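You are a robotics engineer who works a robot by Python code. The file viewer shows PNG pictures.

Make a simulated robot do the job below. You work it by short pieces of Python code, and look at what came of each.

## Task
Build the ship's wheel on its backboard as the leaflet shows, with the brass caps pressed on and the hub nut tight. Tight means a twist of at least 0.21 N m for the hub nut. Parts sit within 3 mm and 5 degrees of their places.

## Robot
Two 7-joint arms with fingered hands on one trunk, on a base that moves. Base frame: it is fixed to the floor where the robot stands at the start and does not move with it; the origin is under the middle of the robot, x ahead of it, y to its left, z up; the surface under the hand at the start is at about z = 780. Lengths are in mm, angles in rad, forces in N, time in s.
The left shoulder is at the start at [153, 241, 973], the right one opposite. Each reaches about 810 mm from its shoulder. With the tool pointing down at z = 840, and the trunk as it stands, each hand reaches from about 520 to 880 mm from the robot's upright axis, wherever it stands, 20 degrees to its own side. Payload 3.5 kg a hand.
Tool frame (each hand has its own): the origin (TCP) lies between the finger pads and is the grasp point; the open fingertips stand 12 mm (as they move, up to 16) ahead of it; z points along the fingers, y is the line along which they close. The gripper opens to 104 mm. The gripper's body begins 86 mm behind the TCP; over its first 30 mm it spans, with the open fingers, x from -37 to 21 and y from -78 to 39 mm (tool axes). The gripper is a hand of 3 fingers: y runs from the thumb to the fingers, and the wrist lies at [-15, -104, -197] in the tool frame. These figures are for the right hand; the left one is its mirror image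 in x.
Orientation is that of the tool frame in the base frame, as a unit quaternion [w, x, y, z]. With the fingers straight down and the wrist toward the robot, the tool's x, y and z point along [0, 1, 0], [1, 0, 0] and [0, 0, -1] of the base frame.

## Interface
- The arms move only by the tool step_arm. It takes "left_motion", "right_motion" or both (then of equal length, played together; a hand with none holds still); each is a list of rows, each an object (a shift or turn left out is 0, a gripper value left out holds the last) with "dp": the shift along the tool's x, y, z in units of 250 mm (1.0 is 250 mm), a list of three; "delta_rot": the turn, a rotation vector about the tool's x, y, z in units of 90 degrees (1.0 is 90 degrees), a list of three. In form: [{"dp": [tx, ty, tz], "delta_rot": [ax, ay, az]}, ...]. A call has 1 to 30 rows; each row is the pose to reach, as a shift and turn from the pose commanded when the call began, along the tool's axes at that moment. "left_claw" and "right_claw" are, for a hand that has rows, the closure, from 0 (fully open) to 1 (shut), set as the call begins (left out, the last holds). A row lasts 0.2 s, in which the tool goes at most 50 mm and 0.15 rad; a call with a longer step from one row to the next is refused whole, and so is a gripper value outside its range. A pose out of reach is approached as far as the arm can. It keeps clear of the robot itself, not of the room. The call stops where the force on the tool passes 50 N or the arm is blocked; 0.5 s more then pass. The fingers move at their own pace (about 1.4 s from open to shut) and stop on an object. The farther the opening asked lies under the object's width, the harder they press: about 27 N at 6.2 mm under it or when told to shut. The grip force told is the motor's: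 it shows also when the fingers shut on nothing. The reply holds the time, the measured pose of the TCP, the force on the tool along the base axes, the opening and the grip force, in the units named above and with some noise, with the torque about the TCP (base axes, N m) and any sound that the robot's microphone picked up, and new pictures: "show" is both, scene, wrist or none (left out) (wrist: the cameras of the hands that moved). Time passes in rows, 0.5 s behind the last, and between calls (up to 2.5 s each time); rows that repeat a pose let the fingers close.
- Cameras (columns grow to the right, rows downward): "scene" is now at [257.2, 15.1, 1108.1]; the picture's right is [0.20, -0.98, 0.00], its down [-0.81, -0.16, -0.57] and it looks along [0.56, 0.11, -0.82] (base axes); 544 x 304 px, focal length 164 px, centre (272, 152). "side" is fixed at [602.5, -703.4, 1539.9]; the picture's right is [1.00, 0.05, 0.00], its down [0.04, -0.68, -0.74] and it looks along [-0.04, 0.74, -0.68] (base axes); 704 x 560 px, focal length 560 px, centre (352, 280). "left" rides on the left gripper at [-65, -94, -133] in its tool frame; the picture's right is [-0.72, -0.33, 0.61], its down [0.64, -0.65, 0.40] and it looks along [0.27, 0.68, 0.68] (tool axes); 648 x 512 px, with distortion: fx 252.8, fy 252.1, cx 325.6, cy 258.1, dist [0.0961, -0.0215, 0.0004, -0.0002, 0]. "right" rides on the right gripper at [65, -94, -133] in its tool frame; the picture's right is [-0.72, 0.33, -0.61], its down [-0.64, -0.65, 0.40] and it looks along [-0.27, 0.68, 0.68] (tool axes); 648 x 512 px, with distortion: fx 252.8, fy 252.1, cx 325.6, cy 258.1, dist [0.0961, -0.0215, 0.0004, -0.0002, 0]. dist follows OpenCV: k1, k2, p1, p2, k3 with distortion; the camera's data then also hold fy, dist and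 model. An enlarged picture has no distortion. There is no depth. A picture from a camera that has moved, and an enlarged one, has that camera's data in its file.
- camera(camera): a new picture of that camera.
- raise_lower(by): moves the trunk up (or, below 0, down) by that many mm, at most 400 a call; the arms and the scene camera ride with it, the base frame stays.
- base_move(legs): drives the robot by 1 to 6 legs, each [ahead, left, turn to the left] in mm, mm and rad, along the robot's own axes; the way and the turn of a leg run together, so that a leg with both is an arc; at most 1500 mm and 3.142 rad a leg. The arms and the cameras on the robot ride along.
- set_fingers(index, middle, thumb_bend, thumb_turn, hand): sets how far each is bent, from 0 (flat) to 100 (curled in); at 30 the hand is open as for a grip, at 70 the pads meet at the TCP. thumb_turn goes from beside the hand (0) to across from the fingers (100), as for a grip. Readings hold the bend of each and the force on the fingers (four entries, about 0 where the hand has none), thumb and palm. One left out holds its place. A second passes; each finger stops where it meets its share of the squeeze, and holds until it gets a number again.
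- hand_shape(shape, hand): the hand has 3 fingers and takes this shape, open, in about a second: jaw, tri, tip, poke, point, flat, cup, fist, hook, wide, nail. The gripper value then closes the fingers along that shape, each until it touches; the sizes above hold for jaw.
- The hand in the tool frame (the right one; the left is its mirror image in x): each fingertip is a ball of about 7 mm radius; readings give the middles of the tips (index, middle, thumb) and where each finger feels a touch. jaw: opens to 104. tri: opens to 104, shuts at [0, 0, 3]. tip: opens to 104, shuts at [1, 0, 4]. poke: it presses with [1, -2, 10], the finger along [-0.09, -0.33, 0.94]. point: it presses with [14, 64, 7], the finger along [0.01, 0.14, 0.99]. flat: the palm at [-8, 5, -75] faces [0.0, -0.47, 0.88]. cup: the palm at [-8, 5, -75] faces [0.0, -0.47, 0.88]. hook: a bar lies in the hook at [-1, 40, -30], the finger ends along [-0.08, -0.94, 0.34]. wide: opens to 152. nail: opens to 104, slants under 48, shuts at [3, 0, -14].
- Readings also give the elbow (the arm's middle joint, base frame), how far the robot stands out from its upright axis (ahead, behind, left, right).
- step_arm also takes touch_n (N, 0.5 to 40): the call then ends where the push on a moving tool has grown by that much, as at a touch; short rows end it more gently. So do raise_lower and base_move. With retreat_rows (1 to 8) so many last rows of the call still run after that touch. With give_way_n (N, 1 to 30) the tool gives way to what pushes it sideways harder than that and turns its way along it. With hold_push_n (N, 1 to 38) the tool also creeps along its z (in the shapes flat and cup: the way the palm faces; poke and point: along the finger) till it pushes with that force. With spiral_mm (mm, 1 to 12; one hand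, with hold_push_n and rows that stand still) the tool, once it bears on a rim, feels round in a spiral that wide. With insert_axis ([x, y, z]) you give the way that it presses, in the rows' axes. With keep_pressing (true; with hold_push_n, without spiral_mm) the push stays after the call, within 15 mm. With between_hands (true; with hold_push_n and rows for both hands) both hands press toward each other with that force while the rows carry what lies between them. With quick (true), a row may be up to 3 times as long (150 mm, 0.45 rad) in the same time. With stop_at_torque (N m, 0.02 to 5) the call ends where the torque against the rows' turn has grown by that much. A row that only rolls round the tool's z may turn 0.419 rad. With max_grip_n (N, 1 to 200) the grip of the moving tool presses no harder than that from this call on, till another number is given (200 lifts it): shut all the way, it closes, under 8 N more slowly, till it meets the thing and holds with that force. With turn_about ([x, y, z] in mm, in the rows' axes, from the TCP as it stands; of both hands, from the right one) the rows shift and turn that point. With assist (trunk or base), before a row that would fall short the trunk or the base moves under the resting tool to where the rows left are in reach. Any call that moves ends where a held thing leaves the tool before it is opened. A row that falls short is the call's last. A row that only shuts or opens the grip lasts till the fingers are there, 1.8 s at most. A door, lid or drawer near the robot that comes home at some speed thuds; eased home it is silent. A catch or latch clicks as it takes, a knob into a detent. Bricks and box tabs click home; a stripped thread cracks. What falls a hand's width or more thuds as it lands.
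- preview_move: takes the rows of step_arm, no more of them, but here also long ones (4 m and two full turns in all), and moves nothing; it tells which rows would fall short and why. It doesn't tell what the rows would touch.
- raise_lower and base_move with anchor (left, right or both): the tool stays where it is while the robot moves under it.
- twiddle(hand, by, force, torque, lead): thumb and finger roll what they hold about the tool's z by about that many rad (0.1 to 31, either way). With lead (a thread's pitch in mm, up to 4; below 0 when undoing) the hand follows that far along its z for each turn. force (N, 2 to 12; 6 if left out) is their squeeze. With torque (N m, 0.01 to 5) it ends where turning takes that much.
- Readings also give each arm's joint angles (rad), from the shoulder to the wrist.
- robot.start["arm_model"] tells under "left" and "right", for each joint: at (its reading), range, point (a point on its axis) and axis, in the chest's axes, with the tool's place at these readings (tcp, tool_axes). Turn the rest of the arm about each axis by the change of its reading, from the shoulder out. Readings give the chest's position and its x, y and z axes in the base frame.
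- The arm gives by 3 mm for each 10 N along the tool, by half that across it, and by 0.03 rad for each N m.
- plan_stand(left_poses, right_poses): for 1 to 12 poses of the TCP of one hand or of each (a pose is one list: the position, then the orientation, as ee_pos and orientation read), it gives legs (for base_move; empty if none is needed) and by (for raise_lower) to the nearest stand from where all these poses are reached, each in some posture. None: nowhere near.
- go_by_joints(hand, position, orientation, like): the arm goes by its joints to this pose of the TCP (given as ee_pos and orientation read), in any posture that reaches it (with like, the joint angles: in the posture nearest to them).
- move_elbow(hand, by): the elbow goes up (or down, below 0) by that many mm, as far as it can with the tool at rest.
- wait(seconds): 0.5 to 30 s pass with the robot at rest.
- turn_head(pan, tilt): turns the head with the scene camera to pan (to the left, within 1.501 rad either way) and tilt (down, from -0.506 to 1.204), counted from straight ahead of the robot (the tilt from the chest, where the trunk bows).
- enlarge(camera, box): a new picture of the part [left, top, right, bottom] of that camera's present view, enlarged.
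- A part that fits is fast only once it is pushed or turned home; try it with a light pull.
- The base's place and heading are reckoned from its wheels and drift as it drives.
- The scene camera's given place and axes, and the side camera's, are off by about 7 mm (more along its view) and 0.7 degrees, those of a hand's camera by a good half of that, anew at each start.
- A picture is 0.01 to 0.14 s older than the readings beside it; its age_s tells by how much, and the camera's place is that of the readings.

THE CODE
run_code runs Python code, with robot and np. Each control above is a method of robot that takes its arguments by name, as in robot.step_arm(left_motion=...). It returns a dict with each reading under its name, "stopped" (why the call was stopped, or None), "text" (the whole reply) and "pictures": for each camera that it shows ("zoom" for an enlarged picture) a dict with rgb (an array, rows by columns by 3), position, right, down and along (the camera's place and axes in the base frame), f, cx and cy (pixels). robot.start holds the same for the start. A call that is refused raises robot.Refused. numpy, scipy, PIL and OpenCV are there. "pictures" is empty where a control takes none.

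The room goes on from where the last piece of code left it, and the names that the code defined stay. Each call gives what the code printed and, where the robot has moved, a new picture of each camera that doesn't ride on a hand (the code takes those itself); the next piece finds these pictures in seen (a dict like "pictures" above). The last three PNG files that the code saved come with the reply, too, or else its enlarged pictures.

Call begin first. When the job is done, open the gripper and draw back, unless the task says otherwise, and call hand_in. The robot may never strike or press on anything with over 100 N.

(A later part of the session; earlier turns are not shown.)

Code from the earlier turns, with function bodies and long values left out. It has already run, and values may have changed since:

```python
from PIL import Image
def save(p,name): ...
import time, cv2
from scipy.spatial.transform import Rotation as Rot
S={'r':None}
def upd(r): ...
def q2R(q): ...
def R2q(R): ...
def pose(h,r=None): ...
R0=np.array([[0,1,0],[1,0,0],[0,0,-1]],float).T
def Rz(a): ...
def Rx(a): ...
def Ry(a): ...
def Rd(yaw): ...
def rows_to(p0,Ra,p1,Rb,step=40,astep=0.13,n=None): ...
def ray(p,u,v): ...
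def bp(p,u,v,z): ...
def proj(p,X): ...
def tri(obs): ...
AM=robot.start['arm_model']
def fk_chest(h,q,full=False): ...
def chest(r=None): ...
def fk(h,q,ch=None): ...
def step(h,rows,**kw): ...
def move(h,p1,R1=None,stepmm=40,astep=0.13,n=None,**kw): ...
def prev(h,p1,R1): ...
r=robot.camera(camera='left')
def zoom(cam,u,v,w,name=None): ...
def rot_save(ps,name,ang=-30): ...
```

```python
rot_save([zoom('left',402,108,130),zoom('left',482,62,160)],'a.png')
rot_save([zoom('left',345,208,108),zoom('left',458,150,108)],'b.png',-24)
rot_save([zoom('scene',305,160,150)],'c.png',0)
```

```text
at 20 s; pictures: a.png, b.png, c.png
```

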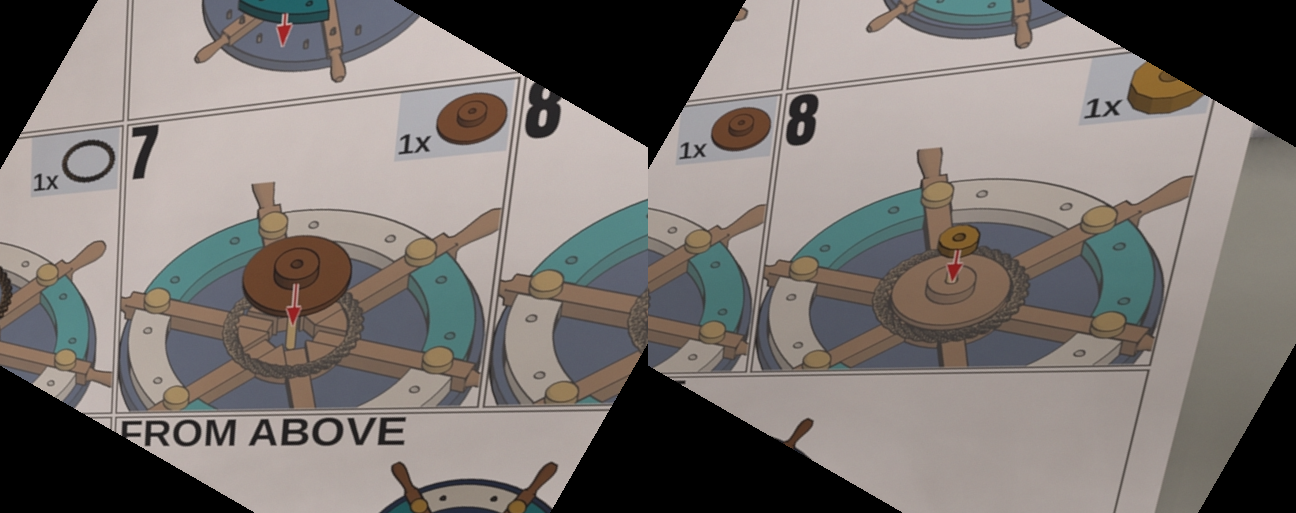

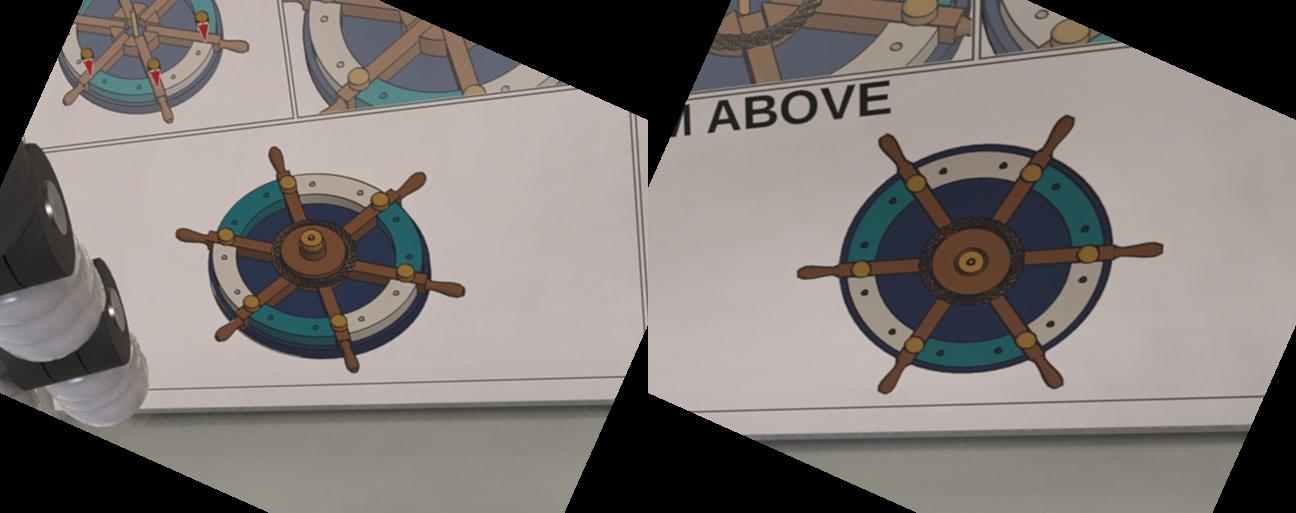

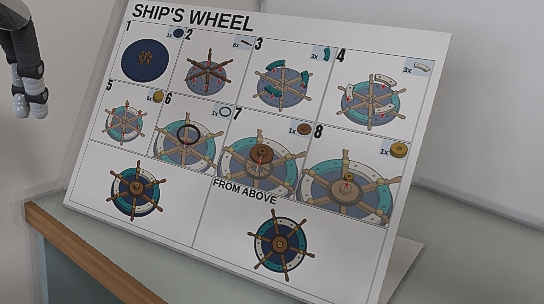

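```python
def _rv(a,t):
    K=np.array([[0,-a[2],a[1]],[a[2],0,-a[0]],[-a[1],a[0],0]]); return np.eye(3)+np.sin(t)*K+(1-np.cos(t))*K@K
MOD={h:dict(ax=np.array(AM[h]['axis'])/np.linalg.norm(AM[h]['axis'],axis=1)[:,None],pt=np.array(AM[h]['point'],float),at=np.array(AM[h]['at']),rg=np.array(AM[h]['range']),tcp=np.array(AM[h]['tcp']),R=np.array(AM[h]['tool_axes']).T) for h in('left','right')}
def fkc(h,q):
    m=MOD[h];R=np.eye(3);t=np.zeros(3);P=np.zeros((7,3));A=np.zeros((7,3))
    for i in range(7):
        P[i]=R@m['pt'][i]+t;A[i]=R@m['ax'][i]
        Ri=_rv(m['ax'][i],q[i]-m['at'][i]); t=t+R@(m['pt'][i]-Ri@m['pt'][i]); R=R@Ri
    return R@m['tcp']+t,R@m['R'],P,A
def ik(h,p,R,q0,ch,it=60,marg=0.03):
    c,C=ch; pc=C.T@(np.array(p)-c); Rc=C.T@R; rg=MOD[h]['rg']; lo=rg[:,0]+marg;hi=rg[:,1]-marg
    q=np.clip(np.array(q0,float),lo,hi)
    for k in range(it):
        pp,RR,P,A=fkc(h,q)
        M=Rc@RR.T; w=cv2.Rodrigues(M)[0].ravel()
        e=np.r_[(pc-pp)/300,w]
        if np.linalg.norm(e)<1e-3: return q,0.0
        J=np.vstack([np.cross(A,pp-P).T/300,A.T])
        W=np.ones(7)
        for _ in range(3):
            Jw=J*W; dq=W*(Jw.T@np.linalg.solve(Jw@Jw.T+1e-3*np.eye(6),e))
            bad=((q<=lo+1e-6)&(dq<0))|((q>=hi-1e-6)&(dq>0))
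            if not bad.any(): break
            W[bad]=0
        n=np.abs(dq).max()
        if n>0.4: dq*=0.4/n
        q=np.clip(q+dq,lo,hi)
    return q,float(np.linalg.norm(e))
CH0=(np.array([134.0+1.2,0,980.8]),np.array([[0.9282,0.0,-0.3722],[0,1,0],[0.3722,0,0.9282]]).T)
t=time.time()
for z in (800,):
  print('z',z)
  for x in range(400,901,100):
    s=''
    for y in range(400,-601,-100):
        ok=[]
        for sgn in (1,-1):
            q,e=ik('right',[x,y,z],Rd(0),[1.5,0.6,-1.1,1.5,1.5,-1.5,1.3],CH0)
            last=None
            if e>0:
                q,e=ik('right',[x,y,z],Rd(30),[1.5,0.6,-1.1,1.5,1.5,-1.5,1.3],CH0)
            for yaw in range(0,181*sgn,15*sgn):
                q2,e=ik('right',[x,y,z],Rd(yaw),q,CH0,it=30)
                if e>0: break
                q=q2;last=yaw
            ok.append(last)
        s+='%5s..%-4s'%(ok[1],ok[0])
    print(x,s)
print(time.time()-t)
```

```text
z 800
400  None..None None..None None..None  -30..180   -75..15   None..None None..None None..None None..None -180..135  -180..105 
500  None..None None..None None..None  -45..165  -105..180  -105..180  -105..180  -105..180  -120..180  -150..165  -165..75  
600  None..None None..None None..None  -30..120   -90..150  -135..180  -135..180  -135..180  -165..135  -150..75   -135..30  
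700  None..None None..None None..None  -15..60    -45..90    -75..90   -105..90   -105..75   -105..60   -105..30    -75..0   
800  None..None None..None None..None None..None None..None  -30..30    -45..30    -60..30    -45..0    None..None None..None
900  None..None None..None None..None None..None None..None None..None None..None None..None None..None None..None None..None
11.59372591972351
at 20 s; pictures: none, as the robot has not moved
```

```python
TH=8.8
RC=Rz(TH)
def C2B(x,y,z=0): return RC@np.array([x,y,z],float)
def B2C(p): return RC.T@np.array(p,float)
def stand():
    x,y,th=S['r']['robot x, y, heading']; return np.array([x,y,0.]),np.degrees(th)
def rob2B(x,y,z):
    o,th=stand(); return o+Rz(th)@np.array([x,y,z],float)
def B2rob(p):
    o,th=stand(); return Rz(th).T@(np.array(p)-o)
def goto(xc,yc,hd=0,**kw):
    o,th=stand(); d=Rz(th).T@(C2B(xc,yc)-o); dth=np.radians(TH+hd-th)
    legs=[]
    if abs(dth)>0.02:
        legs.append([0,0,float(dth)]); d=Rz(TH+hd).T@(C2B(xc,yc)-o)
    if np.linalg.norm(d)>3: legs.append([float(d[0]),float(d[1]),0])
    if not legs: return None
    r=upd(robot.base_move(legs=legs,**kw))
    if r['stopped']: print('BASE STOPPED',r['stopped'])
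    o,th=stand(); print('stand C',B2C(o)[:2],round(th-TH,2))
    return r
o,th=stand()
r=move('left',rob2B(450,250,1020),Rd(th))
print(S['r']['left_joint angles'])
r=goto(-120,-330)
r=upd(robot.turn_head(pan=0.25,tilt=0.75))
print(r['text'])
r=robot.camera(camera='left'); save(r['pictures']['left'],'b.png')
```

```text
[2.634, 1.105, -1.318, 2.211, 1.758, -1.796, 1.134]
stand C [-120.95 -340.1 ] -0.72
time_s: 26.8
left_ee_pos: [341.4, -43.5, 1020.3]
left_orientation: [-0.002, 0.654, 0.757, -0.001]
left_wrist_force: [0.0, 0.1, -0.2]
left_torque: [-0.02, 0.03, -0.01]
left_opening: 103.8
left_gripper_force: 0.0
left_shape: jaw
left_bend: [30.0, 30.0, 30.0, 97.0]
left_finger forces: [0.1, 0.0, 0.0, 0.1, 0.0, 0.0]
left_fingertips: [[-5.4, 57.9, 2.9], [11.3, 59.3, 4.1], [-0.4, -59.2, 1.9]]
left_joint angles: [2.634, 1.105, -1.318, 2.21, 1.759, -1.796, 1.133]
left_elbow: [130.6, 170.6, 1080.5]
right_ee_pos: [396.8, -423.7, 1101.5]
right_orientation: [-0.001, 0.656, 0.755, 0.0]
right_wrist_force: [-0.6, -0.1, 0.6]
right_torque: [-0.02, 0.02, 0.04]
right_opening: 103.7
right_gripper_force: 0.1
right_shape: jaw
right_bend: [30.0, 30.0, 30.0, 97.0]
right_finger forces: [0.0, 0.0, 0.0, 0.1, 0.1, 0.0]
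right_fingertips: [[4.9, 57.8, 2.8], [-10.4, 59.2, 4.9], [-0.4, -58.8, 2.7]]
right_joint angles: [2.62, 0.576, -1.115, 1.869, 1.737, -2.009, 1.335]
right_elbow: [335.9, -686.5, 1147.6]
trunk travel left (down, up): [-75.0, 679.0]
robot x, y, heading: [-67.6, -354.5, 0.141]
stands out: [530.0, 240.0, 564.0, 453.0]
chest position: [63.4, -336.8, 980.6]
chest axes: [[0.9191, 0.1297, -0.372], [-0.1397, 0.9902, 0.0], [0.3683, 0.052, 0.9282]]
head pan, tilt: [0.25, 0.75]
at 27 s; pictures: scene, side, b.png
```

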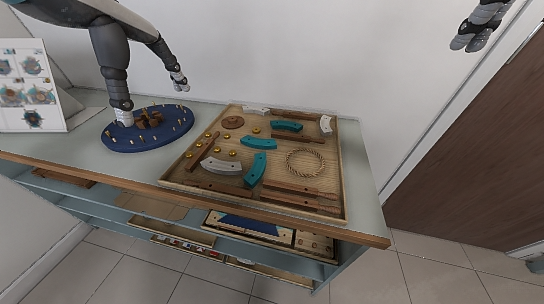

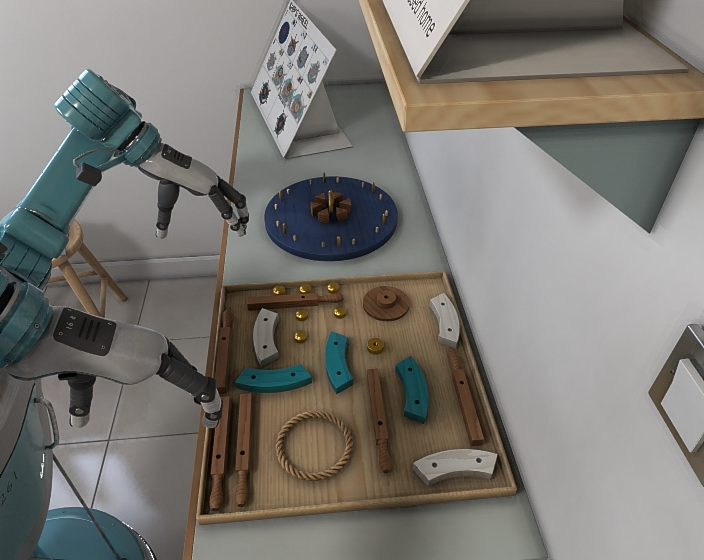

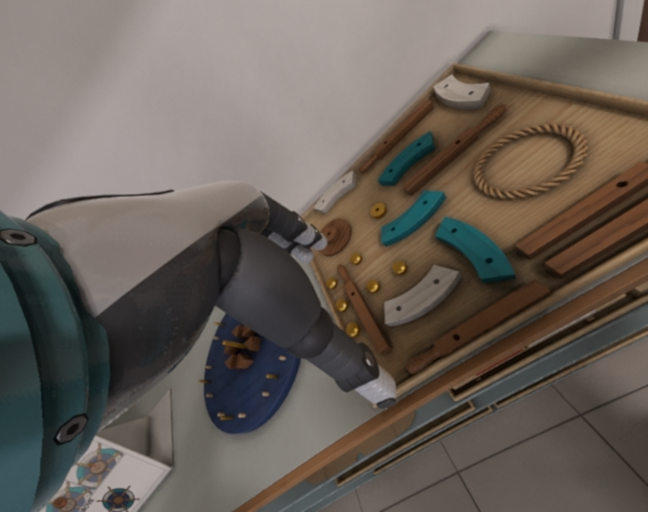

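```python
def ortho(p,cx,cy,w,h,z,res=2.0,grid=0,frame=None):
    # picture seen from above in the counter frame: up=+X', right=-Y'
    W=int(w*res);H=int(h*res)
    uu,vv=np.meshgrid(np.arange(W)+0.5,np.arange(H)+0.5)
    X=cx+h/2-vv/res; Y=cy+w/2-uu/res
    P=np.stack([X.ravel(),Y.ravel(),np.full(X.size,z)],-1)
    P=P@RC.T if frame is None else P@frame[1].T+frame[0]
    uv=proj(p,P).astype(np.float32).reshape(H,W,2)
    im=cv2.remap(np.ascontiguousarray(p['rgb']),uv[...,0]-0.5,uv[...,1]-0.5,cv2.INTER_CUBIC)
    if grid:
        for x in np.arange(np.ceil((cx-h/2)/grid)*grid,cx+h/2,grid):
            v=int((cx+h/2-x)*res); cv2.line(im,(0,v),(12,v),(255,255,0),1); cv2.putText(im,'%d'%x,(14,v+4),0,0.4,(255,255,0),1)
            for y in np.arange(np.ceil((cy-w/2)/grid)*grid,cy+w/2,grid):
                u=int((cy+w/2-y)*res); cv2.drawMarker(im,(u,v),(255,255,0),0,5,1)
        for y in np.arange(np.ceil((cy-w/2)/grid)*grid,cy+w/2,grid):
            u=int((cy+w/2-y)*res); cv2.line(im,(u,0),(u,12),(255,255,0),1); cv2.putText(im,'%d'%y,(u-12,24),0,0.4,(255,255,0),1)
    return im
def sv(im,name): Image.fromarray(im).save(name)
t=time.time()
pT=zoom('side',360,400,360); print(time.time()-t)
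sv(ortho(pT,535,-195,520,500,803,2.0,50),'a.png')
pBd=zoom('side',331,217,150)
sv(ortho(pBd,535,215,340,340,798,2.5,50),'b.png')
```

```text
1.4942774772644043
at 27 s; pictures: a.png, b.png
```

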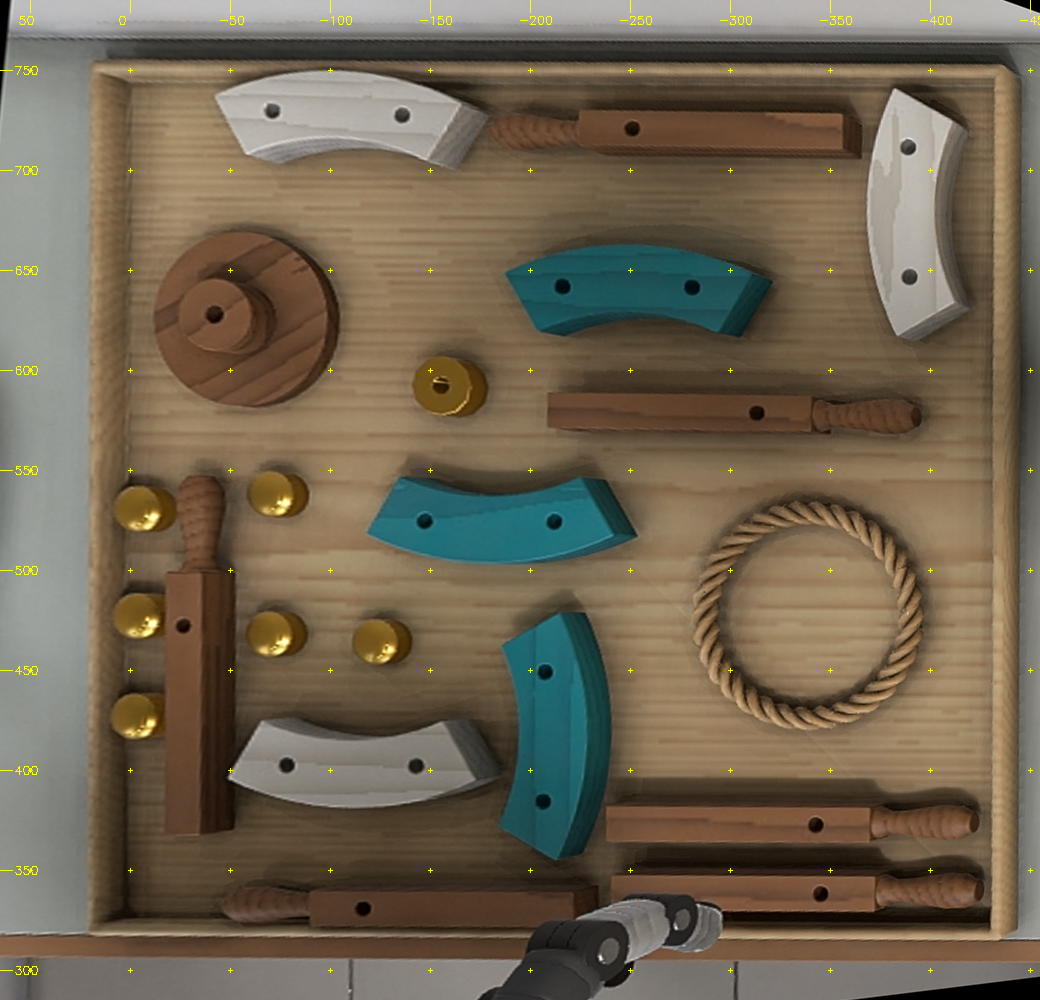

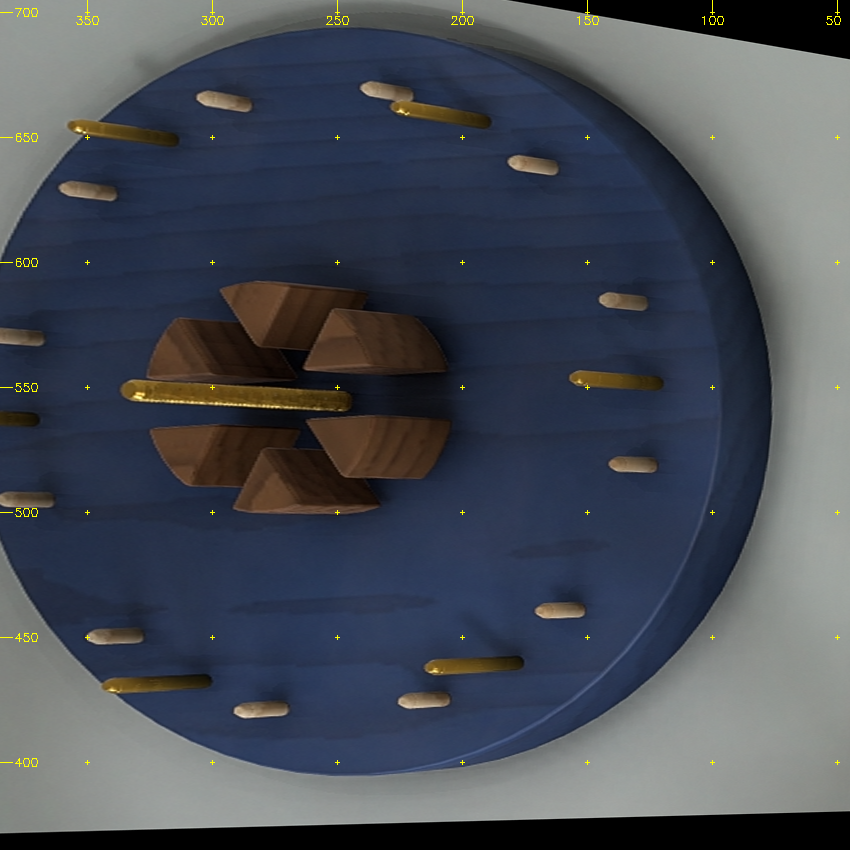

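```python
HOLES=dict(W1a=(730,-71),W1b=(727.5,-136),S6=(721,-251),W2a=(711,-389),W2b=(646.5,-389.5),T1a=(642,-216),T1b=(641.5,-281),S5=(579,-313),T2a=(524.5,-147),T2b=(524.5,-212),T3a=(449,-207),T3b=(384.5,-206.5),W3a=(402.5,-78),W3b=(402,-143),S1=(472,-26),S2=(331,-116),S4=(373,-343),S3=(338,-345.5))
HP={k:C2B(x,y,803) for k,(x,y) in HOLES.items()}
HANDPOLY=np.array([(0,200),(90,180),(255,168),(340,228),(335,268),(315,272),(385,345),(412,402),(390,422),(285,365),(215,318),(110,430),(70,490),(0,512)],np.float32)
def visible(p,X,poly=HANDPOLY,m=14):
    if (np.array(X)-p['position'])@p['along']<30: return False
    u,v=proj(p,X)[0]; H,W=p['rgb'].shape[:2]
    if not(m<u<W-m and m<v<H-m): return False
    return poly is None or cv2.pointPolygonTest(poly,(float(u),float(v)),True)<-3
def patch(p,X,half=12,res=8,ax=None):
    n=int(2*half*res); g=(np.arange(n)+0.5)/res-half
    a,b=np.meshgrid(g,g); e1,e2=ax if ax is not None else (np.array([1.,0,0]),np.array([0,1.,0]))
    P=np.array(X)+a.ravel()[:,None]*e1+b.ravel()[:,None]*e2
    uv=proj(p,P).astype(np.float32).reshape(n,n,2)
    return cv2.remap(np.ascontiguousarray(p['rgb']),uv[...,0]-0.5,uv[...,1]-0.5,cv2.INTER_CUBIC,borderMode=cv2.BORDER_REPLICATE)
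from scipy import ndimage as ndi
from scipy.optimize import least_squares
def find_hole(p,X,half=14,r0=3.7,res=8,ax=None,srch=None):
    im=patch(p,X,half,res,ax); g=np.log(im.astype(float).max(2)+8)
    n=int((r0+2.2)*res); yy,xx=np.mgrid[-n:n+1,-n:n+1]; rr=np.hypot(xx,yy)/res
    k1=(rr<r0-0.5).astype(float);k2=((rr>r0+0.5)&(rr<r0+2.2)).astype(float)
    m2=cv2.filter2D(g,-1,k2/k2.sum()); s2=np.sqrt(np.maximum(cv2.filter2D(g*g,-1,k2/k2.sum())-m2**2,0))
    sc=m2-cv2.filter2D(g,-1,k1/k1.sum())-1.5*s2
    N=g.shape[0]; Y,Xg=np.mgrid[:N,:N]; sc[np.hypot(Xg-N/2,Y-N/2)/res>(srch or half-r0-1)]=-9
    cy,cx=np.unravel_index(np.argmax(sc),sc.shape); best=sc[cy,cx]; c=np.array([cx,cy],float)
    gs=ndi.gaussian_filter(im.astype(float).max(2),1.2); th=np.linspace(0,2*np.pi,48,endpoint=False); rs=np.arange((r0-1.6)*res,(r0+1.6)*res,0.5)
    for it in range(2):
        v=ndi.map_coordinates(gs,[c[1]+np.outer(np.sin(th),rs),c[0]+np.outer(np.cos(th),rs)],order=1,mode='nearest')
        rb=rs[np.argmax(np.gradient(v,axis=1),1)]
        pts=c+np.stack([np.cos(th),np.sin(th)],1)*rb[:,None]
        f=least_squares(lambda z:np.linalg.norm(pts-z[:2],axis=1)-z[2],[*c,r0*res],loss='cauchy',f_scale=1.0); c=f.x[:2]
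    e1,e2=ax if ax is not None else (np.array([1.,0,0]),np.array([0,1.,0]))
    Xn=np.array(X)+((c[0]+0.5)/res-half)*e1+((c[1]+0.5)/res-half)*e2
    d=im.copy(); cv2.circle(d,(int(c[0]*16),int(c[1]*16)),int(f.x[2]*16),(255,0,0),1,cv2.LINE_AA,4)
    return dict(X=Xn,uv=proj(p,Xn)[0],r=f.x[2]/res,score=best,rms=float(np.median(np.abs(f.fun)))/res,im=d)
def undist_uv(p,X):
    q={k:v for k,v in p.items() if k!='dist'}; return proj(q,X)
def montage(ims,ncol=8,sz=None):
    if sz: ims=[cv2.resize(i,sz,interpolation=cv2.INTER_AREA) for i in ims]
    h,w=ims[0].shape[:2]; nr=(len(ims)+ncol-1)//ncol; o=np.zeros((nr*h,min(ncol,len(ims))*w,3),np.uint8)
    for i,m in enumerate(ims): o[i//ncol*h:(i//ncol+1)*h,i%ncol*w:(i%ncol+1)*w]=m
    return o
def inside(p,X,m=30):
    u,v=proj(p,X)[0];H,W=p['rgb'].shape[:2]; return m<u<W-m and m<v<H-m
def shoot(cam,pts,w=150,poly=HANDPOLY,m=30):
    p=robot.camera(camera=cam)['pictures'][cam]; out={}
    todo=[k for k in pts if visible(p,pts[k],poly)]; zs=[]
    while todo:
        uv={k:proj(p,pts[k])[0] for k in todo}
        k0=todo[0]; grp=[k for k in todo if np.all(np.abs(uv[k]-uv[k0])<np.array([w*0.33,w*0.24]))]
        c=(np.max([uv[k] for k in grp],0)+np.min([uv[k] for k in grp],0))/2
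        z=zoom(cam,c[0],c[1],w)
        for k in list(todo):
            if inside(z,pts[k],m if k==k0 else 70): out[k]=z; todo.remove(k)
        if k0 in todo: todo.remove(k0)
    return p,out
r=move('left',C2B(430,-120,960),Rd(TH))
t=time.time();p,out=shoot('left',HP);print(time.time()-t,len(out))
res={k:find_hole(z,HP[k],half=18) for k,z in out.items()}
for k,v in res.items(): print(k,B2C(v['X']-HP[k]),round(v['r'],2),round(v['score'],2),round(v['rms'],2))
sv(montage([v['im'] for v in res.values()],6,(170,170)),'a.png'); save(p,'b.png')
```

```text
15.145723581314087 13
W1b [13.39  1.04  0.  ] 3.38 0.0 0.49
T1a [8.76 2.11 0.  ] 3.13 -0.01 0.84
S6 [-11.03  -5.01   0.  ] 2.6 -0.03 0.27
T1b [9.69 4.31 0.  ] 4.18 -0.01 0.55
W2a [ -3.7 -10.    0. ] 3.01 -0.01 0.48
W2b [ 2.61 -4.81  0.  ] 2.73 -0.01 0.6
S5 [11.19 -5.76  0.  ] 3.66 -0.01 0.61
T2a [ 0.71 -3.55  0.  ] 3.49 -0.01 0.54
T2b [-4.75 -1.22  0.  ] 3.55 -0.0 0.85
T3a [6.98 6.71 0.  ] 3.94 -0.02 0.52
T3b [  4.2 -12.9   0. ] 2.28 0.53 0.21
W3b [-4.49 11.57  0.  ] 3.93 -0.0 0.55
S2 [ 7.65 -2.36  0.  ] 3.51 -0.02 0.67
at 28 s; pictures: scene, side, a.png, b.png
```

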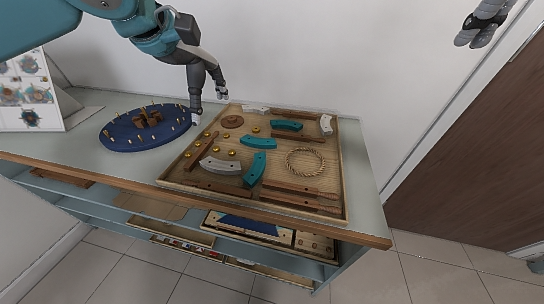

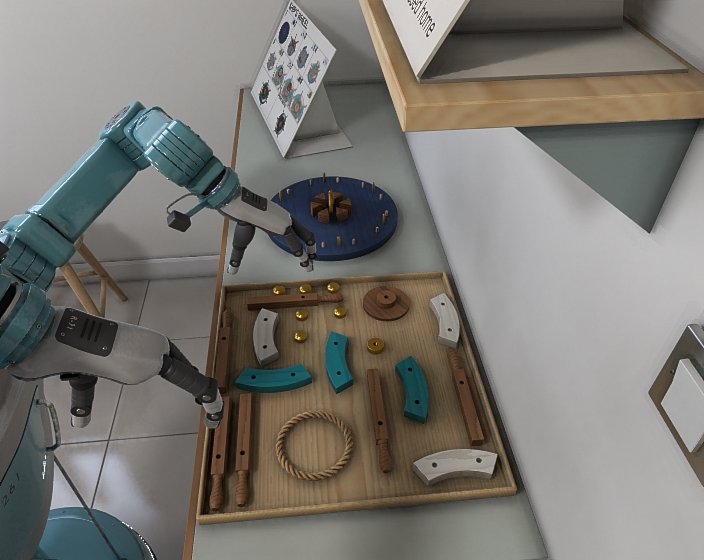

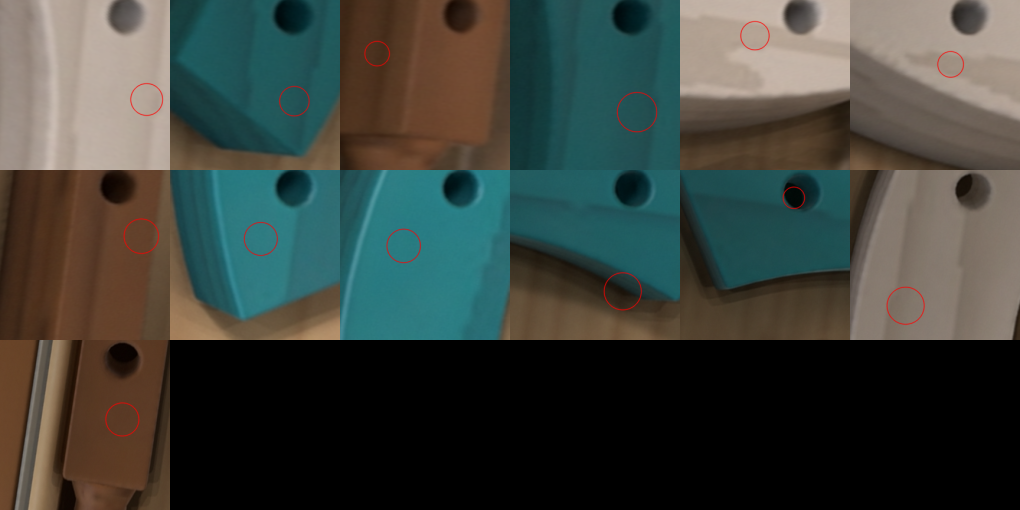

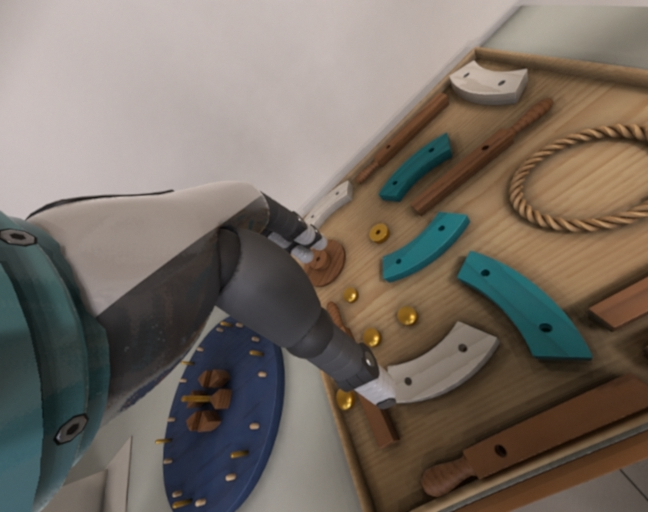

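```python
HP={k:v+np.array([8,-14,0]) for k,v in HP.items()}
VIEWS=[]
def collect(h,pts,w=170,poly=HANDPOLY):
    p,out=shoot(h,pts,w,poly); VIEWS.append(dict(cam=h,out=out,pose=pose(h) if h in('left','right') else None,p=p)); return out
VIEWS.append(dict(cam='left',out=out,pose=pose('left'),p=p))
def tiltR(yaw,tx=0,ty=0): return RC@Rx(tx)@Ry(ty)@Rz(yaw)@R0
for (x,y,z,yaw,tx,ty) in [(480,-200,900,0,0,0),(450,-260,940,45,0,0),(480,-100,930,-40,0,0)]:
    r=move('left',C2B(x,y,z),tiltR(yaw,tx,ty)); upd(robot.wait(seconds=0.5))
    o=collect('left',HP); print(len(o),S['r']['left_joint angles'])
ims=[]
for V in VIEWS:
    V['det']={k:find_hole(z,HP[k],half=12) for k,z in V['out'].items()}
    ims+=[v['im'] for v in V['det'].values()]
sv(montage(ims,10,(100,100)),'a.png')
```

```text
12 [2.297, 0.712, -1.555, 1.95, 1.285, -1.494, 1.257]
move off by [-1.3 -1.8  1.2] 0.2 deg
12 [2.587, 0.253, -1.78, 1.677, 1.618, -1.827, 2.082]
11 [2.349, 1.045, -1.609, 1.751, 1.799, -1.189, 0.052]
at 35 s; pictures: scene, side, a.png
```

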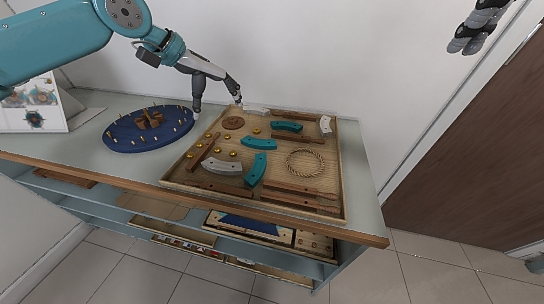

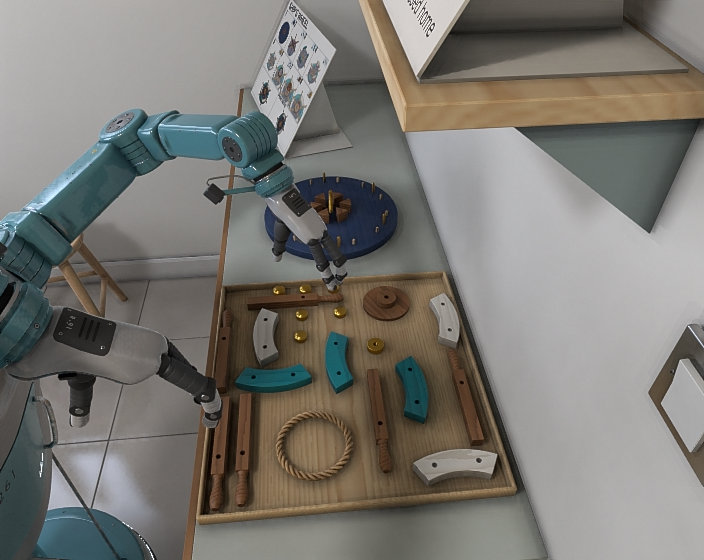

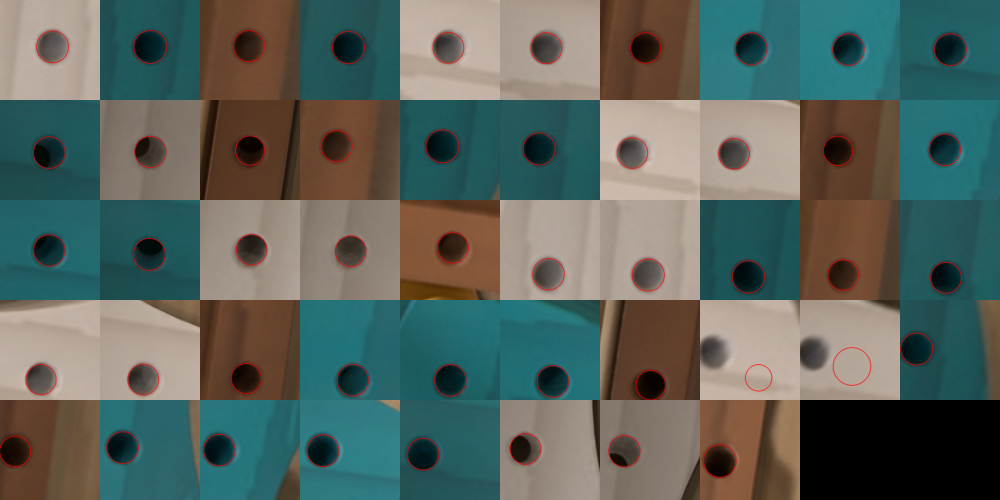

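```python
for (x,y,z,yaw,tx,ty) in [(460,-150,920,0,0,-22),(430,-170,900,10,-22,0),(430,-120,930,-10,20,10),(480,-60,900,-75,0,0)]:
    r=move('left',C2B(x,y,z),tiltR(yaw,tx,ty)); upd(robot.wait(seconds=0.5))
    o=collect('left',HP); print(len(o),S['r']['left_joint angles'],S['r']['chest position'])
```

```text
move off by [ 2.1  2.7 -1.9] 0.2 deg
13 [2.382, 0.997, -1.71, 2.358, 0.883, -1.386, 1.464] [60.7, -337.8, 985.8]
move off by [-2.2 -1.   1.8] 0.4 deg
14 [2.309, 1.056, -1.588, 2.217, 1.372, -1.272, 1.546] [60.8, -337.8, 985.8]
12 [2.491, 0.77, -1.689, 1.939, 1.513, -1.681, 0.876] [61.2, -336.2, 986.0]
9 [2.094, 1.005, -1.424, 1.421, 2.101, -1.421, -0.827] [59.4, -337.8, 989.3]
at 44 s; pictures: scene, side, 138_zoom.png, 139_zoom.png, 140_zoom.png
```

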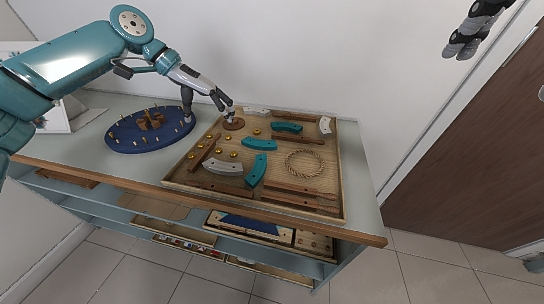

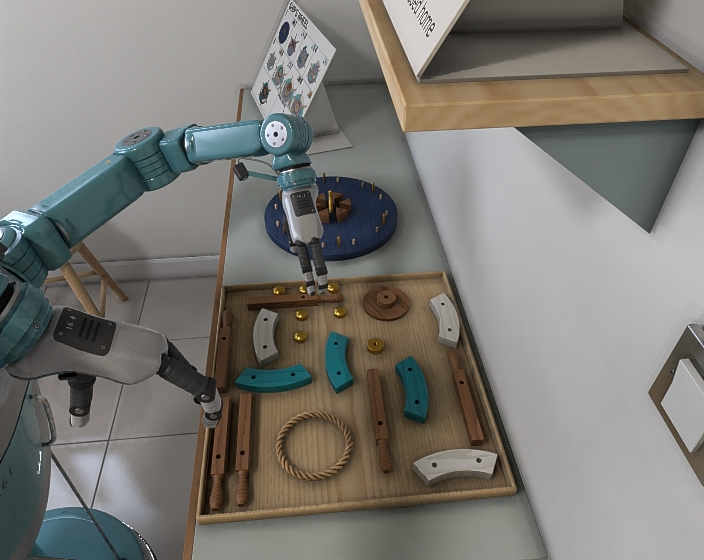

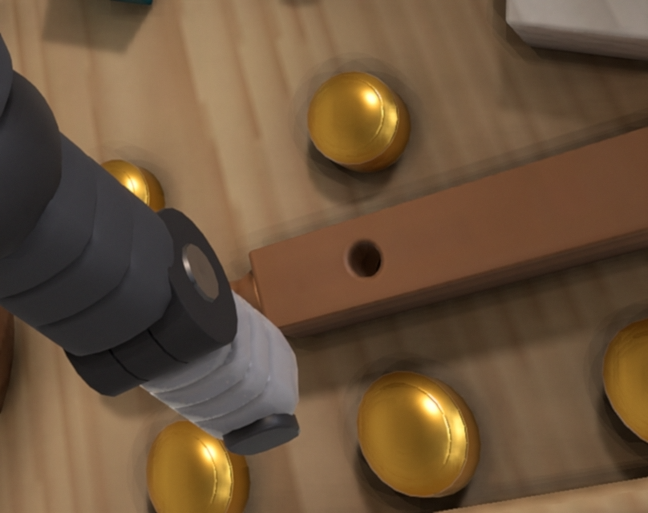

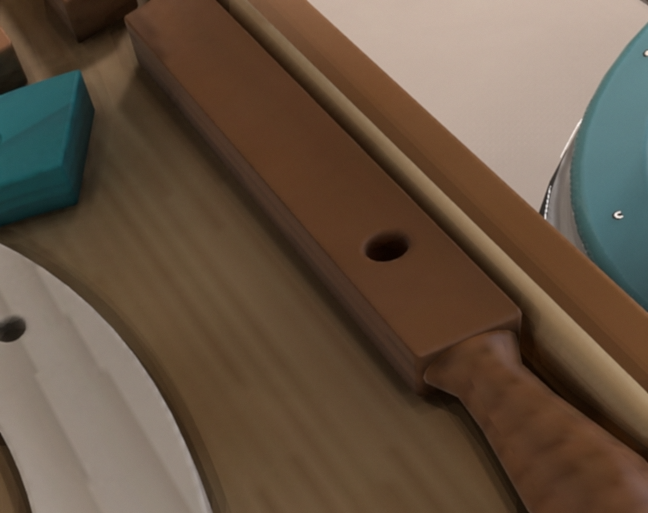

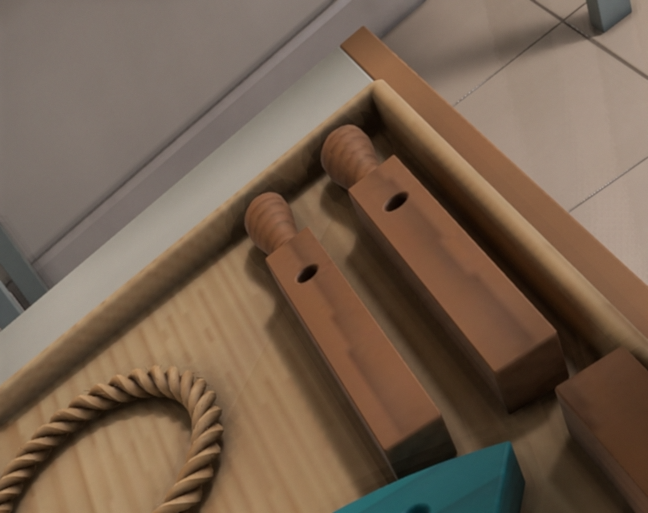

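```python
def corr(p,c):
    # c: 3 shifts (mm) and 3 turns (rad) in the camera's own axes
    M=np.stack([p['right'],p['down'],p['along']],1); U,_,Vt=np.linalg.svd(M); M=U@Vt
    q=dict(p); q['position']=np.array(p['position'])+M@c[:3]; M2=M@Rot.from_rotvec(c[3:6]).as_matrix()
    q['right'],q['down'],q['along']=M2[:,0],M2[:,1],M2[:,2]; return q
CAL={'left':np.zeros(6),'right':np.zeros(6),'scene':np.zeros(6),'side':np.zeros(6)}
def redetect(half=12):
    for V in VIEWS:
        V['det']={k:find_hole(corr(z,CAL[V['cam']]),HP[k],half=half) for k,z in V['out'].items()}
def bundle(cams=('left',),perview=False):
    obs=[(i,k) for i,V in enumerate(VIEWS) if V['cam'] in cams for k,d in V['det'].items() if d['score']>0.1 and 3.2<d['r']<4.3 and d['rms']<0.3]
    ks=sorted({k for i,k in obs}); nc=6*len(cams)
    def unpack(x): return {c:x[6*j:6*j+6]*[1,1,1,1e-3,1e-3,1e-3] for j,c in enumerate(cams)},dict(zip(ks,x[nc:nc+3*len(ks)].reshape(-1,3)))
    def f(x):
        cal,P=unpack(x); o=[]
        for i,k in obs:
            V=VIEWS[i]; q=corr(V['out'][k],cal[V['cam']]); d=np.linalg.norm(P[k]-q['position'])
            o+=list((proj(q,P[k])[0]-V['det'][k]['uv'])/q['f']*((P[k]-q['position'])@q['along'])**2/d)
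        return np.r_[o,x[:nc]*0.01,(x[nc:].reshape(-1,3)[:,2]-x[nc:].reshape(-1,3)[:,2].mean())*0.2]
    x0=np.r_[np.concatenate([CAL[c]*[1,1,1,1e3,1e3,1e3] for c in cams]),np.concatenate([HP[k] for k in ks])]
    s=least_squares(f,x0,loss='soft_l1',f_scale=0.5); cal,P=unpack(s.x); e=f(s.x)[:2*len(obs)].reshape(-1,2)
    print('rms',np.sqrt((e**2).mean()),len(obs))
    for i in sorted({i for i,k in obs}):
        m=np.array([j==i for j,k in obs]); print(i,VIEWS[i]['cam'],m.sum(),e[m].mean(0),e[m].std(0))
    for c in cal: print(c,cal[c][:3],np.degrees(cal[c][3:]))
    return cal,P
redetect(16); cal,P=bundle(); CAL.update(cal); HP.update(P)
redetect(10); cal,P=bundle(); CAL.update(cal); HP.update(P)
for k in P: print(k,B2C(P[k]))
```

```text
rms 0.7573780979241382 96
0 left 13 [-0.72  1.91] [0.21 0.57]
1 left 12 [-0.52  0.69] [0.25 0.25]
2 left 12 [0.42 0.09] [0.31 0.18]
3 left 11 [-0.54 -0.57] [0.37 0.28]
4 left 13 [ 0.81 -0.19] [0.39 0.51]
5 left 14 [ 0.11 -0.67] [0.13 0.32]
6 left 12 [ 0.1  -0.01] [0.19 0.27]
7 left 9 [ 0.37 -0.21] [0.35 0.36]
left [-2.99  7.65 -1.94] [0.11 0.16 0.02]
rms 0.7570507333982063 96
0 left 13 [-0.72  1.91] [0.21 0.58]
1 left 12 [-0.52  0.69] [0.25 0.25]
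2 left 12 [0.42 0.09] [0.31 0.18]
3 left 11 [-0.54 -0.56] [0.37 0.27]
4 left 13 [ 0.81 -0.19] [0.39 0.5 ]
5 left 14 [ 0.11 -0.66] [0.13 0.31]
6 left 12 [ 0.1  -0.01] [0.19 0.27]
7 left 9 [ 0.37 -0.21] [0.35 0.36]
left [-2.98  7.65 -1.95] [0.11 0.16 0.02]
S1 [474.22 -33.27 800.8 ]
S2 [ 330.79 -122.84  802.18]
S3 [ 338.13 -351.2   801.3 ]
S4 [ 371.45 -350.72  799.64]
S5 [ 577.62 -321.46  801.35]
S6 [ 719.42 -260.13  802.01]
T1a [ 641.06 -224.92  802.32]
T1b [ 640.57 -289.65  801.48]
T2a [ 524.35 -155.14  802.52]
T2b [ 523.98 -219.89  801.7 ]
T3a [ 449.41 -214.8   801.11]
T3b [ 384.7  -213.68  800.25]
W1a [730.66 -79.37 801.96]
W1b [ 726.77 -145.16  802.29]
W2a [ 709.8  -397.77  800.94]
W2b [ 645.09 -398.14  800.95]
W3a [403.03 -84.38 800.33]
W3b [ 402.9  -150.17  800.17]
at 44 s; pictures: none, as the robot has not moved
```

```python
V0=VIEWS.pop(0)
cal,P=bundle(); CAL.update(cal); HP.update(P)
for i in range(4):
    r=upd(robot.wait(seconds=0.5)); p=robot.camera(camera='left')['pictures']['left']
    pp,R=pose('left'); print(pp,r['left_orientation'],p['position'],np.array(p['along'])*1000,R.T@(p['position']-pp),r['left_wrist_force'],r['robot x, y, heading'])
for V in VIEWS:
    pp,R=V['pose']; print(B2C(pp),R.T@(V['p']['position']-pp), R.T@V['p']['along']*100)
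print([ (k,round(float(P[k][2]),1)) for k in P])
```

```text
rms 0.4917653636781707 83
0 left 12 [-0.48  0.51] [0.23 0.23]
1 left 12 [0.39 0.21] [0.17 0.12]
2 left 11 [-0.82 -0.37] [0.25 0.12]
3 left 13 [ 0.41 -0.15] [0.34 0.39]
4 left 14 [-0.07 -0.4 ] [0.12 0.43]
5 left 12 [0.   0.36] [0.3  0.39]
6 left 9 [ 0.58 -0.11] [0.41 0.15]
left [-3.99  9.09 -3.12] [ 0.31  0.38 -0.06]
[483.9  13.9 898.7] [0.003, 0.978, 0.208, -0.001] [ 386.8   75.4 1030.1] [ 523.3 -520.3 -674.8] [ -64.09  -94.97 -131.72] [-0.2, -0.2, 0.0] [-67.6, -354.5, 0.141]
[483.9  13.9 898.7] [0.003, 0.978, 0.208, -0.001] [ 386.8   75.4 1030.1] [ 523.3 -520.3 -674.8] [ -64.09  -94.97 -131.72] [0.1, 0.3, -0.5] [-67.6, -354.5, 0.141]
[484.   13.8 898.6] [0.003, 0.978, 0.208, -0.001] [ 386.8   75.4 1030.1] [ 523.3 -520.3 -674.8] [ -64.14  -95.11 -131.82] [0.1, 0.9, -0.4] [-67.6, -354.5, 0.141]
[484.   13.8 898.7] [0.003, 0.978, 0.208, -0.001] [ 386.8   75.4 1030.1] [ 523.3 -520.3 -674.8] [ -64.14  -95.11 -131.72] [0.0, -0.5, -0.4] [-67.6, -354.5, 0.141]
[ 481.42 -200.31  899.5 ] [ -65.45  -94.39 -130.8 ] [26.59 68.53 67.79]
[ 448.03 -261.72  941.4 ] [ -64.23  -92.14 -130.87] [27.08 68.37 67.77]
[481.14 -99.48 929.1 ] [ -64.67  -94.96 -130.71] [26.99 68.43 67.74]
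[ 462.42 -147.88  918.3 ] [ -65.68  -94.3  -132.49] [26.88 68.27 67.94]
[ 428.07 -170.39  901.7 ] [ -63.58  -94.81 -131.59] [26.56 68.38 67.96]
[ 429.53 -121.75  930.1 ] [ -64.46  -93.21 -132.63] [27.   68.18 67.99]
[480.41 -60.41 898.6 ] [ -64.1   -95.2  -131.72] [26.8  68.48 67.77]
[('S1', 799.8), ('S2', 800.7), ('S3', 800.5), ('S4', 799.8), ('S5', 800.9), ('S6', 800.9), ('T1a', 801.1), ('T1b', 800.9), ('T2a', 801.0), ('T2b', 800.6), ('T3a', 800.6), ('T3b', 800.1), ('W1a', 801.1), ('W1b', 800.9), ('W2a', 800.7), ('W2b', 800.8), ('W3a', 799.4), ('W3b', 799.9)]
at 47 s; pictures: scene, side
```

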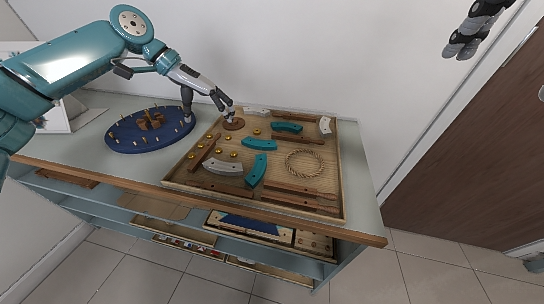

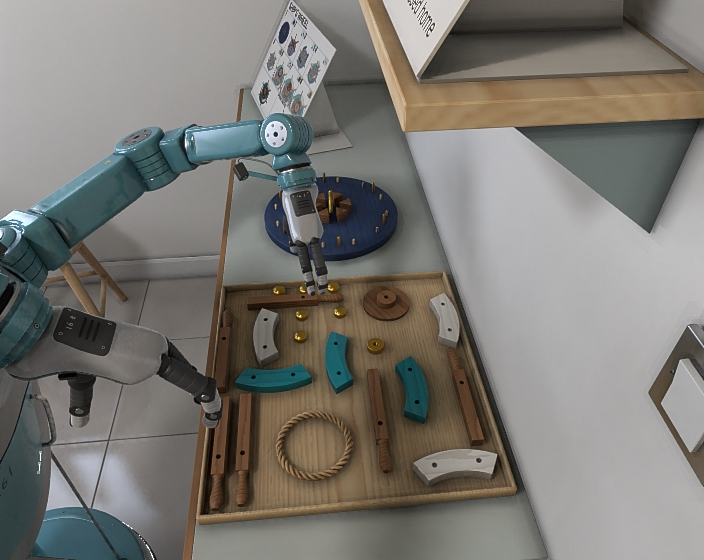

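```python
import copy
Vs=VIEWS
Ms=[V['pose'][1].T@np.stack([V['p']['right'],V['p']['down'],V['p']['along']],1) for V in Vs]
Mm=Rot.from_matrix(Ms).mean().as_matrix(); tm=np.mean([V['pose'][1].T@(V['p']['position']-V['pose'][0]) for V in Vs],0)
print(tm,Mm)
for V,M in zip(Vs,Ms): print(np.degrees(Rot.from_matrix(M@Mm.T).as_rotvec()), V['p']['position']-V['pose'][0]-V['pose'][1]@tm)
def viaTCP(p,ps):
    q=dict(p); q['position']=ps[0]+ps[1]@tm; M=ps[1]@Mm; q['right'],q['down'],q['along']=M.T; return q
VIEWS=[dict(V,out={k:viaTCP(z,V['pose']) for k,z in V['out'].items()}) for V in Vs]
cal2,P2=bundle()
print([ (k,round(float(P2[k][2]),1)) for k in P2])
VIEWS=Vs
```

```text
[ -64.6   -94.14 -131.54] [[-0.72  0.64  0.27]
 [-0.33 -0.65  0.68]
 [ 0.61  0.4   0.68]]
[-0.05 -0.01  0.2 ] [-0.11 -0.88 -0.74]
[-0.02  0.13 -0.07] [ 0.89  1.84 -0.67]
[-0.06  0.09 -0.04] [-0.74  0.36 -0.84]
[0.1  0.05 0.02] [-0.33 -1.15  0.82]
[ 0.02 -0.2   0.04] [-0.95  0.7  -0.28]
[ 0.11 -0.02 -0.15] [ 1.15 -0.17  0.85]
[-0.09 -0.04 -0.  ] [0.03 1.17 0.17]
rms 0.5755949810994645 83
0 left 12 [ 0.19 -0.35] [0.33 0.23]
1 left 12 [-0.46  0.07] [0.36 0.24]
2 left 11 [-1.09  0.38] [0.16 0.24]
3 left 13 [0.81 0.49] [0.7  0.56]
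4 left 14 [ 0.28 -0.27] [0.22 0.38]
5 left 12 [-0.19  0.14] [0.14 0.3 ]
6 left 9 [ 0.19 -0.31] [0.18 0.25]
left [-1.22  6.43 -4.06] [-0.21  0.02 -0.54]
[('S1', 799.6), ('S2', 799.3), ('S3', 799.5), ('S4', 798.9), ('S5', 799.6), ('S6', 798.9), ('T1a', 799.2), ('T1b', 799.7), ('T2a', 799.9), ('T2b', 800.1), ('T3a', 799.7), ('T3b', 800.1), ('W1a', 799.2), ('W1b', 799.2), ('W2a', 799.3), ('W2b', 799.2), ('W3a', 799.6), ('W3b', 799.8)]
at 47 s; pictures: none, as the robot has not moved
```

```python
def mixed(p,ps,w=0.5):
    q=viaTCP(p,ps); 
    for k in ('position','right','down','along'): q[k]=w*q[k]+(1-w)*np.array(p[k])
    return q
for w in (-0.5,0.3,0.5):
    VIEWS=[dict(V,out={k:mixed(z,V['pose'],w) for k,z in V['out'].items()}) for V in Vs]
    print('w',w); cal3,P3=bundle(); print(np.mean([P3[k][2] for k in P3]),np.std([P3[k][2] for k in P3]))
VIEWS=Vs
def draw_tips(z,c,col,im,h='left'):
    pp,R=pose(h); q=corr(z,c)
    for t in S['r'][h+'_fingertips']:
        X=pp+R@np.array(t); u,v=proj(q,X)[0]; d=(X-q['position'])@q['along']
        cv2.circle(im,(int(u),int(v)),int(7*q['f']/d),col,1,cv2.LINE_AA)
    u,v=proj(q,pp)[0]; cv2.drawMarker(im,(int(u),int(v)),col,0,10,1)
r=move('left',C2B(450,-100,900),tiltR(0)); 
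p,R=pose('left'); r=step('left',[{'dp':[0,0,0]}]*8,left_claw=0.7); print(r['left_opening'],r['left_fingertips'],r['left_bend'])
z=zoom('left',360,290,170); im=z['rgb'].copy()
draw_tips(z,np.zeros(6),(255,0,0),im); draw_tips(z,CAL['left'],(0,255,0),im); draw_tips(viaTCP(z,pose('left')),cal2['left'],(0,128,255),im)
sv(im,'a.png')
save(robot.camera(camera='left')['pictures']['left'],'b.png')
```

```text
w -0.5
rms 0.703603283414762 83
0 left 12 [-0.89  1.13] [0.49 0.3 ]
1 left 12 [0.87 0.28] [0.38 0.21]
2 left 11 [-0.65 -0.73] [0.35 0.13]
3 left 13 [ 0.29 -0.32] [0.32 0.37]
4 left 14 [-0.2  -0.51] [0.17 0.67]
5 left 12 [0.13 0.42] [0.41 0.47]
6 left 9 [ 0.62 -0.06] [0.47 0.22]
left [-4.91  9.73 -2.12] [0.49 0.47 0.18]
801.4342391428783 0.7758892163670794
w 0.3
rms 0.43049508501210554 83
0 left 12 [-0.25  0.21] [0.12 0.17]
1 left 12 [0.17 0.19] [0.11 0.1 ]
2 left 11 [-0.97 -0.16] [0.18 0.13]
3 left 13 [0.53 0.05] [0.41 0.44]
4 left 14 [ 0.02 -0.31] [0.13 0.25]
5 left 12 [-0.07  0.27] [0.22 0.3 ]
6 left 9 [ 0.46 -0.16] [0.31 0.14]
left [-3.17  8.32 -3.52] [ 0.15  0.29 -0.21]
800.005998947214 0.3392749011568586
w 0.5
rms 0.43618823912447746 83
0 left 12 [-0.12  0.04] [0.13 0.14]
1 left 12 [0.03 0.17] [0.12 0.12]
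2 left 11 [-1.05 -0.01] [0.14 0.15]
3 left 13 [0.62 0.2 ] [0.49 0.49]
4 left 14 [ 0.09 -0.27] [0.16 0.17]
5 left 12 [-0.1   0.21] [0.17 0.25]
6 left 9 [ 0.35 -0.2 ] [0.25 0.15]
left [-2.52  7.69 -3.73] [ 0.03  0.21 -0.3 ]
799.7163906426194 0.27115287479481714
31.2 [[-6.1, 22.7, 4.0], [10.7, 21.9, 3.3], [0.3, -23.1, 3.1]] [58.0, 59.0, 58.0, 100.0]
at 52 s; pictures: scene, side, a.png, b.png
```

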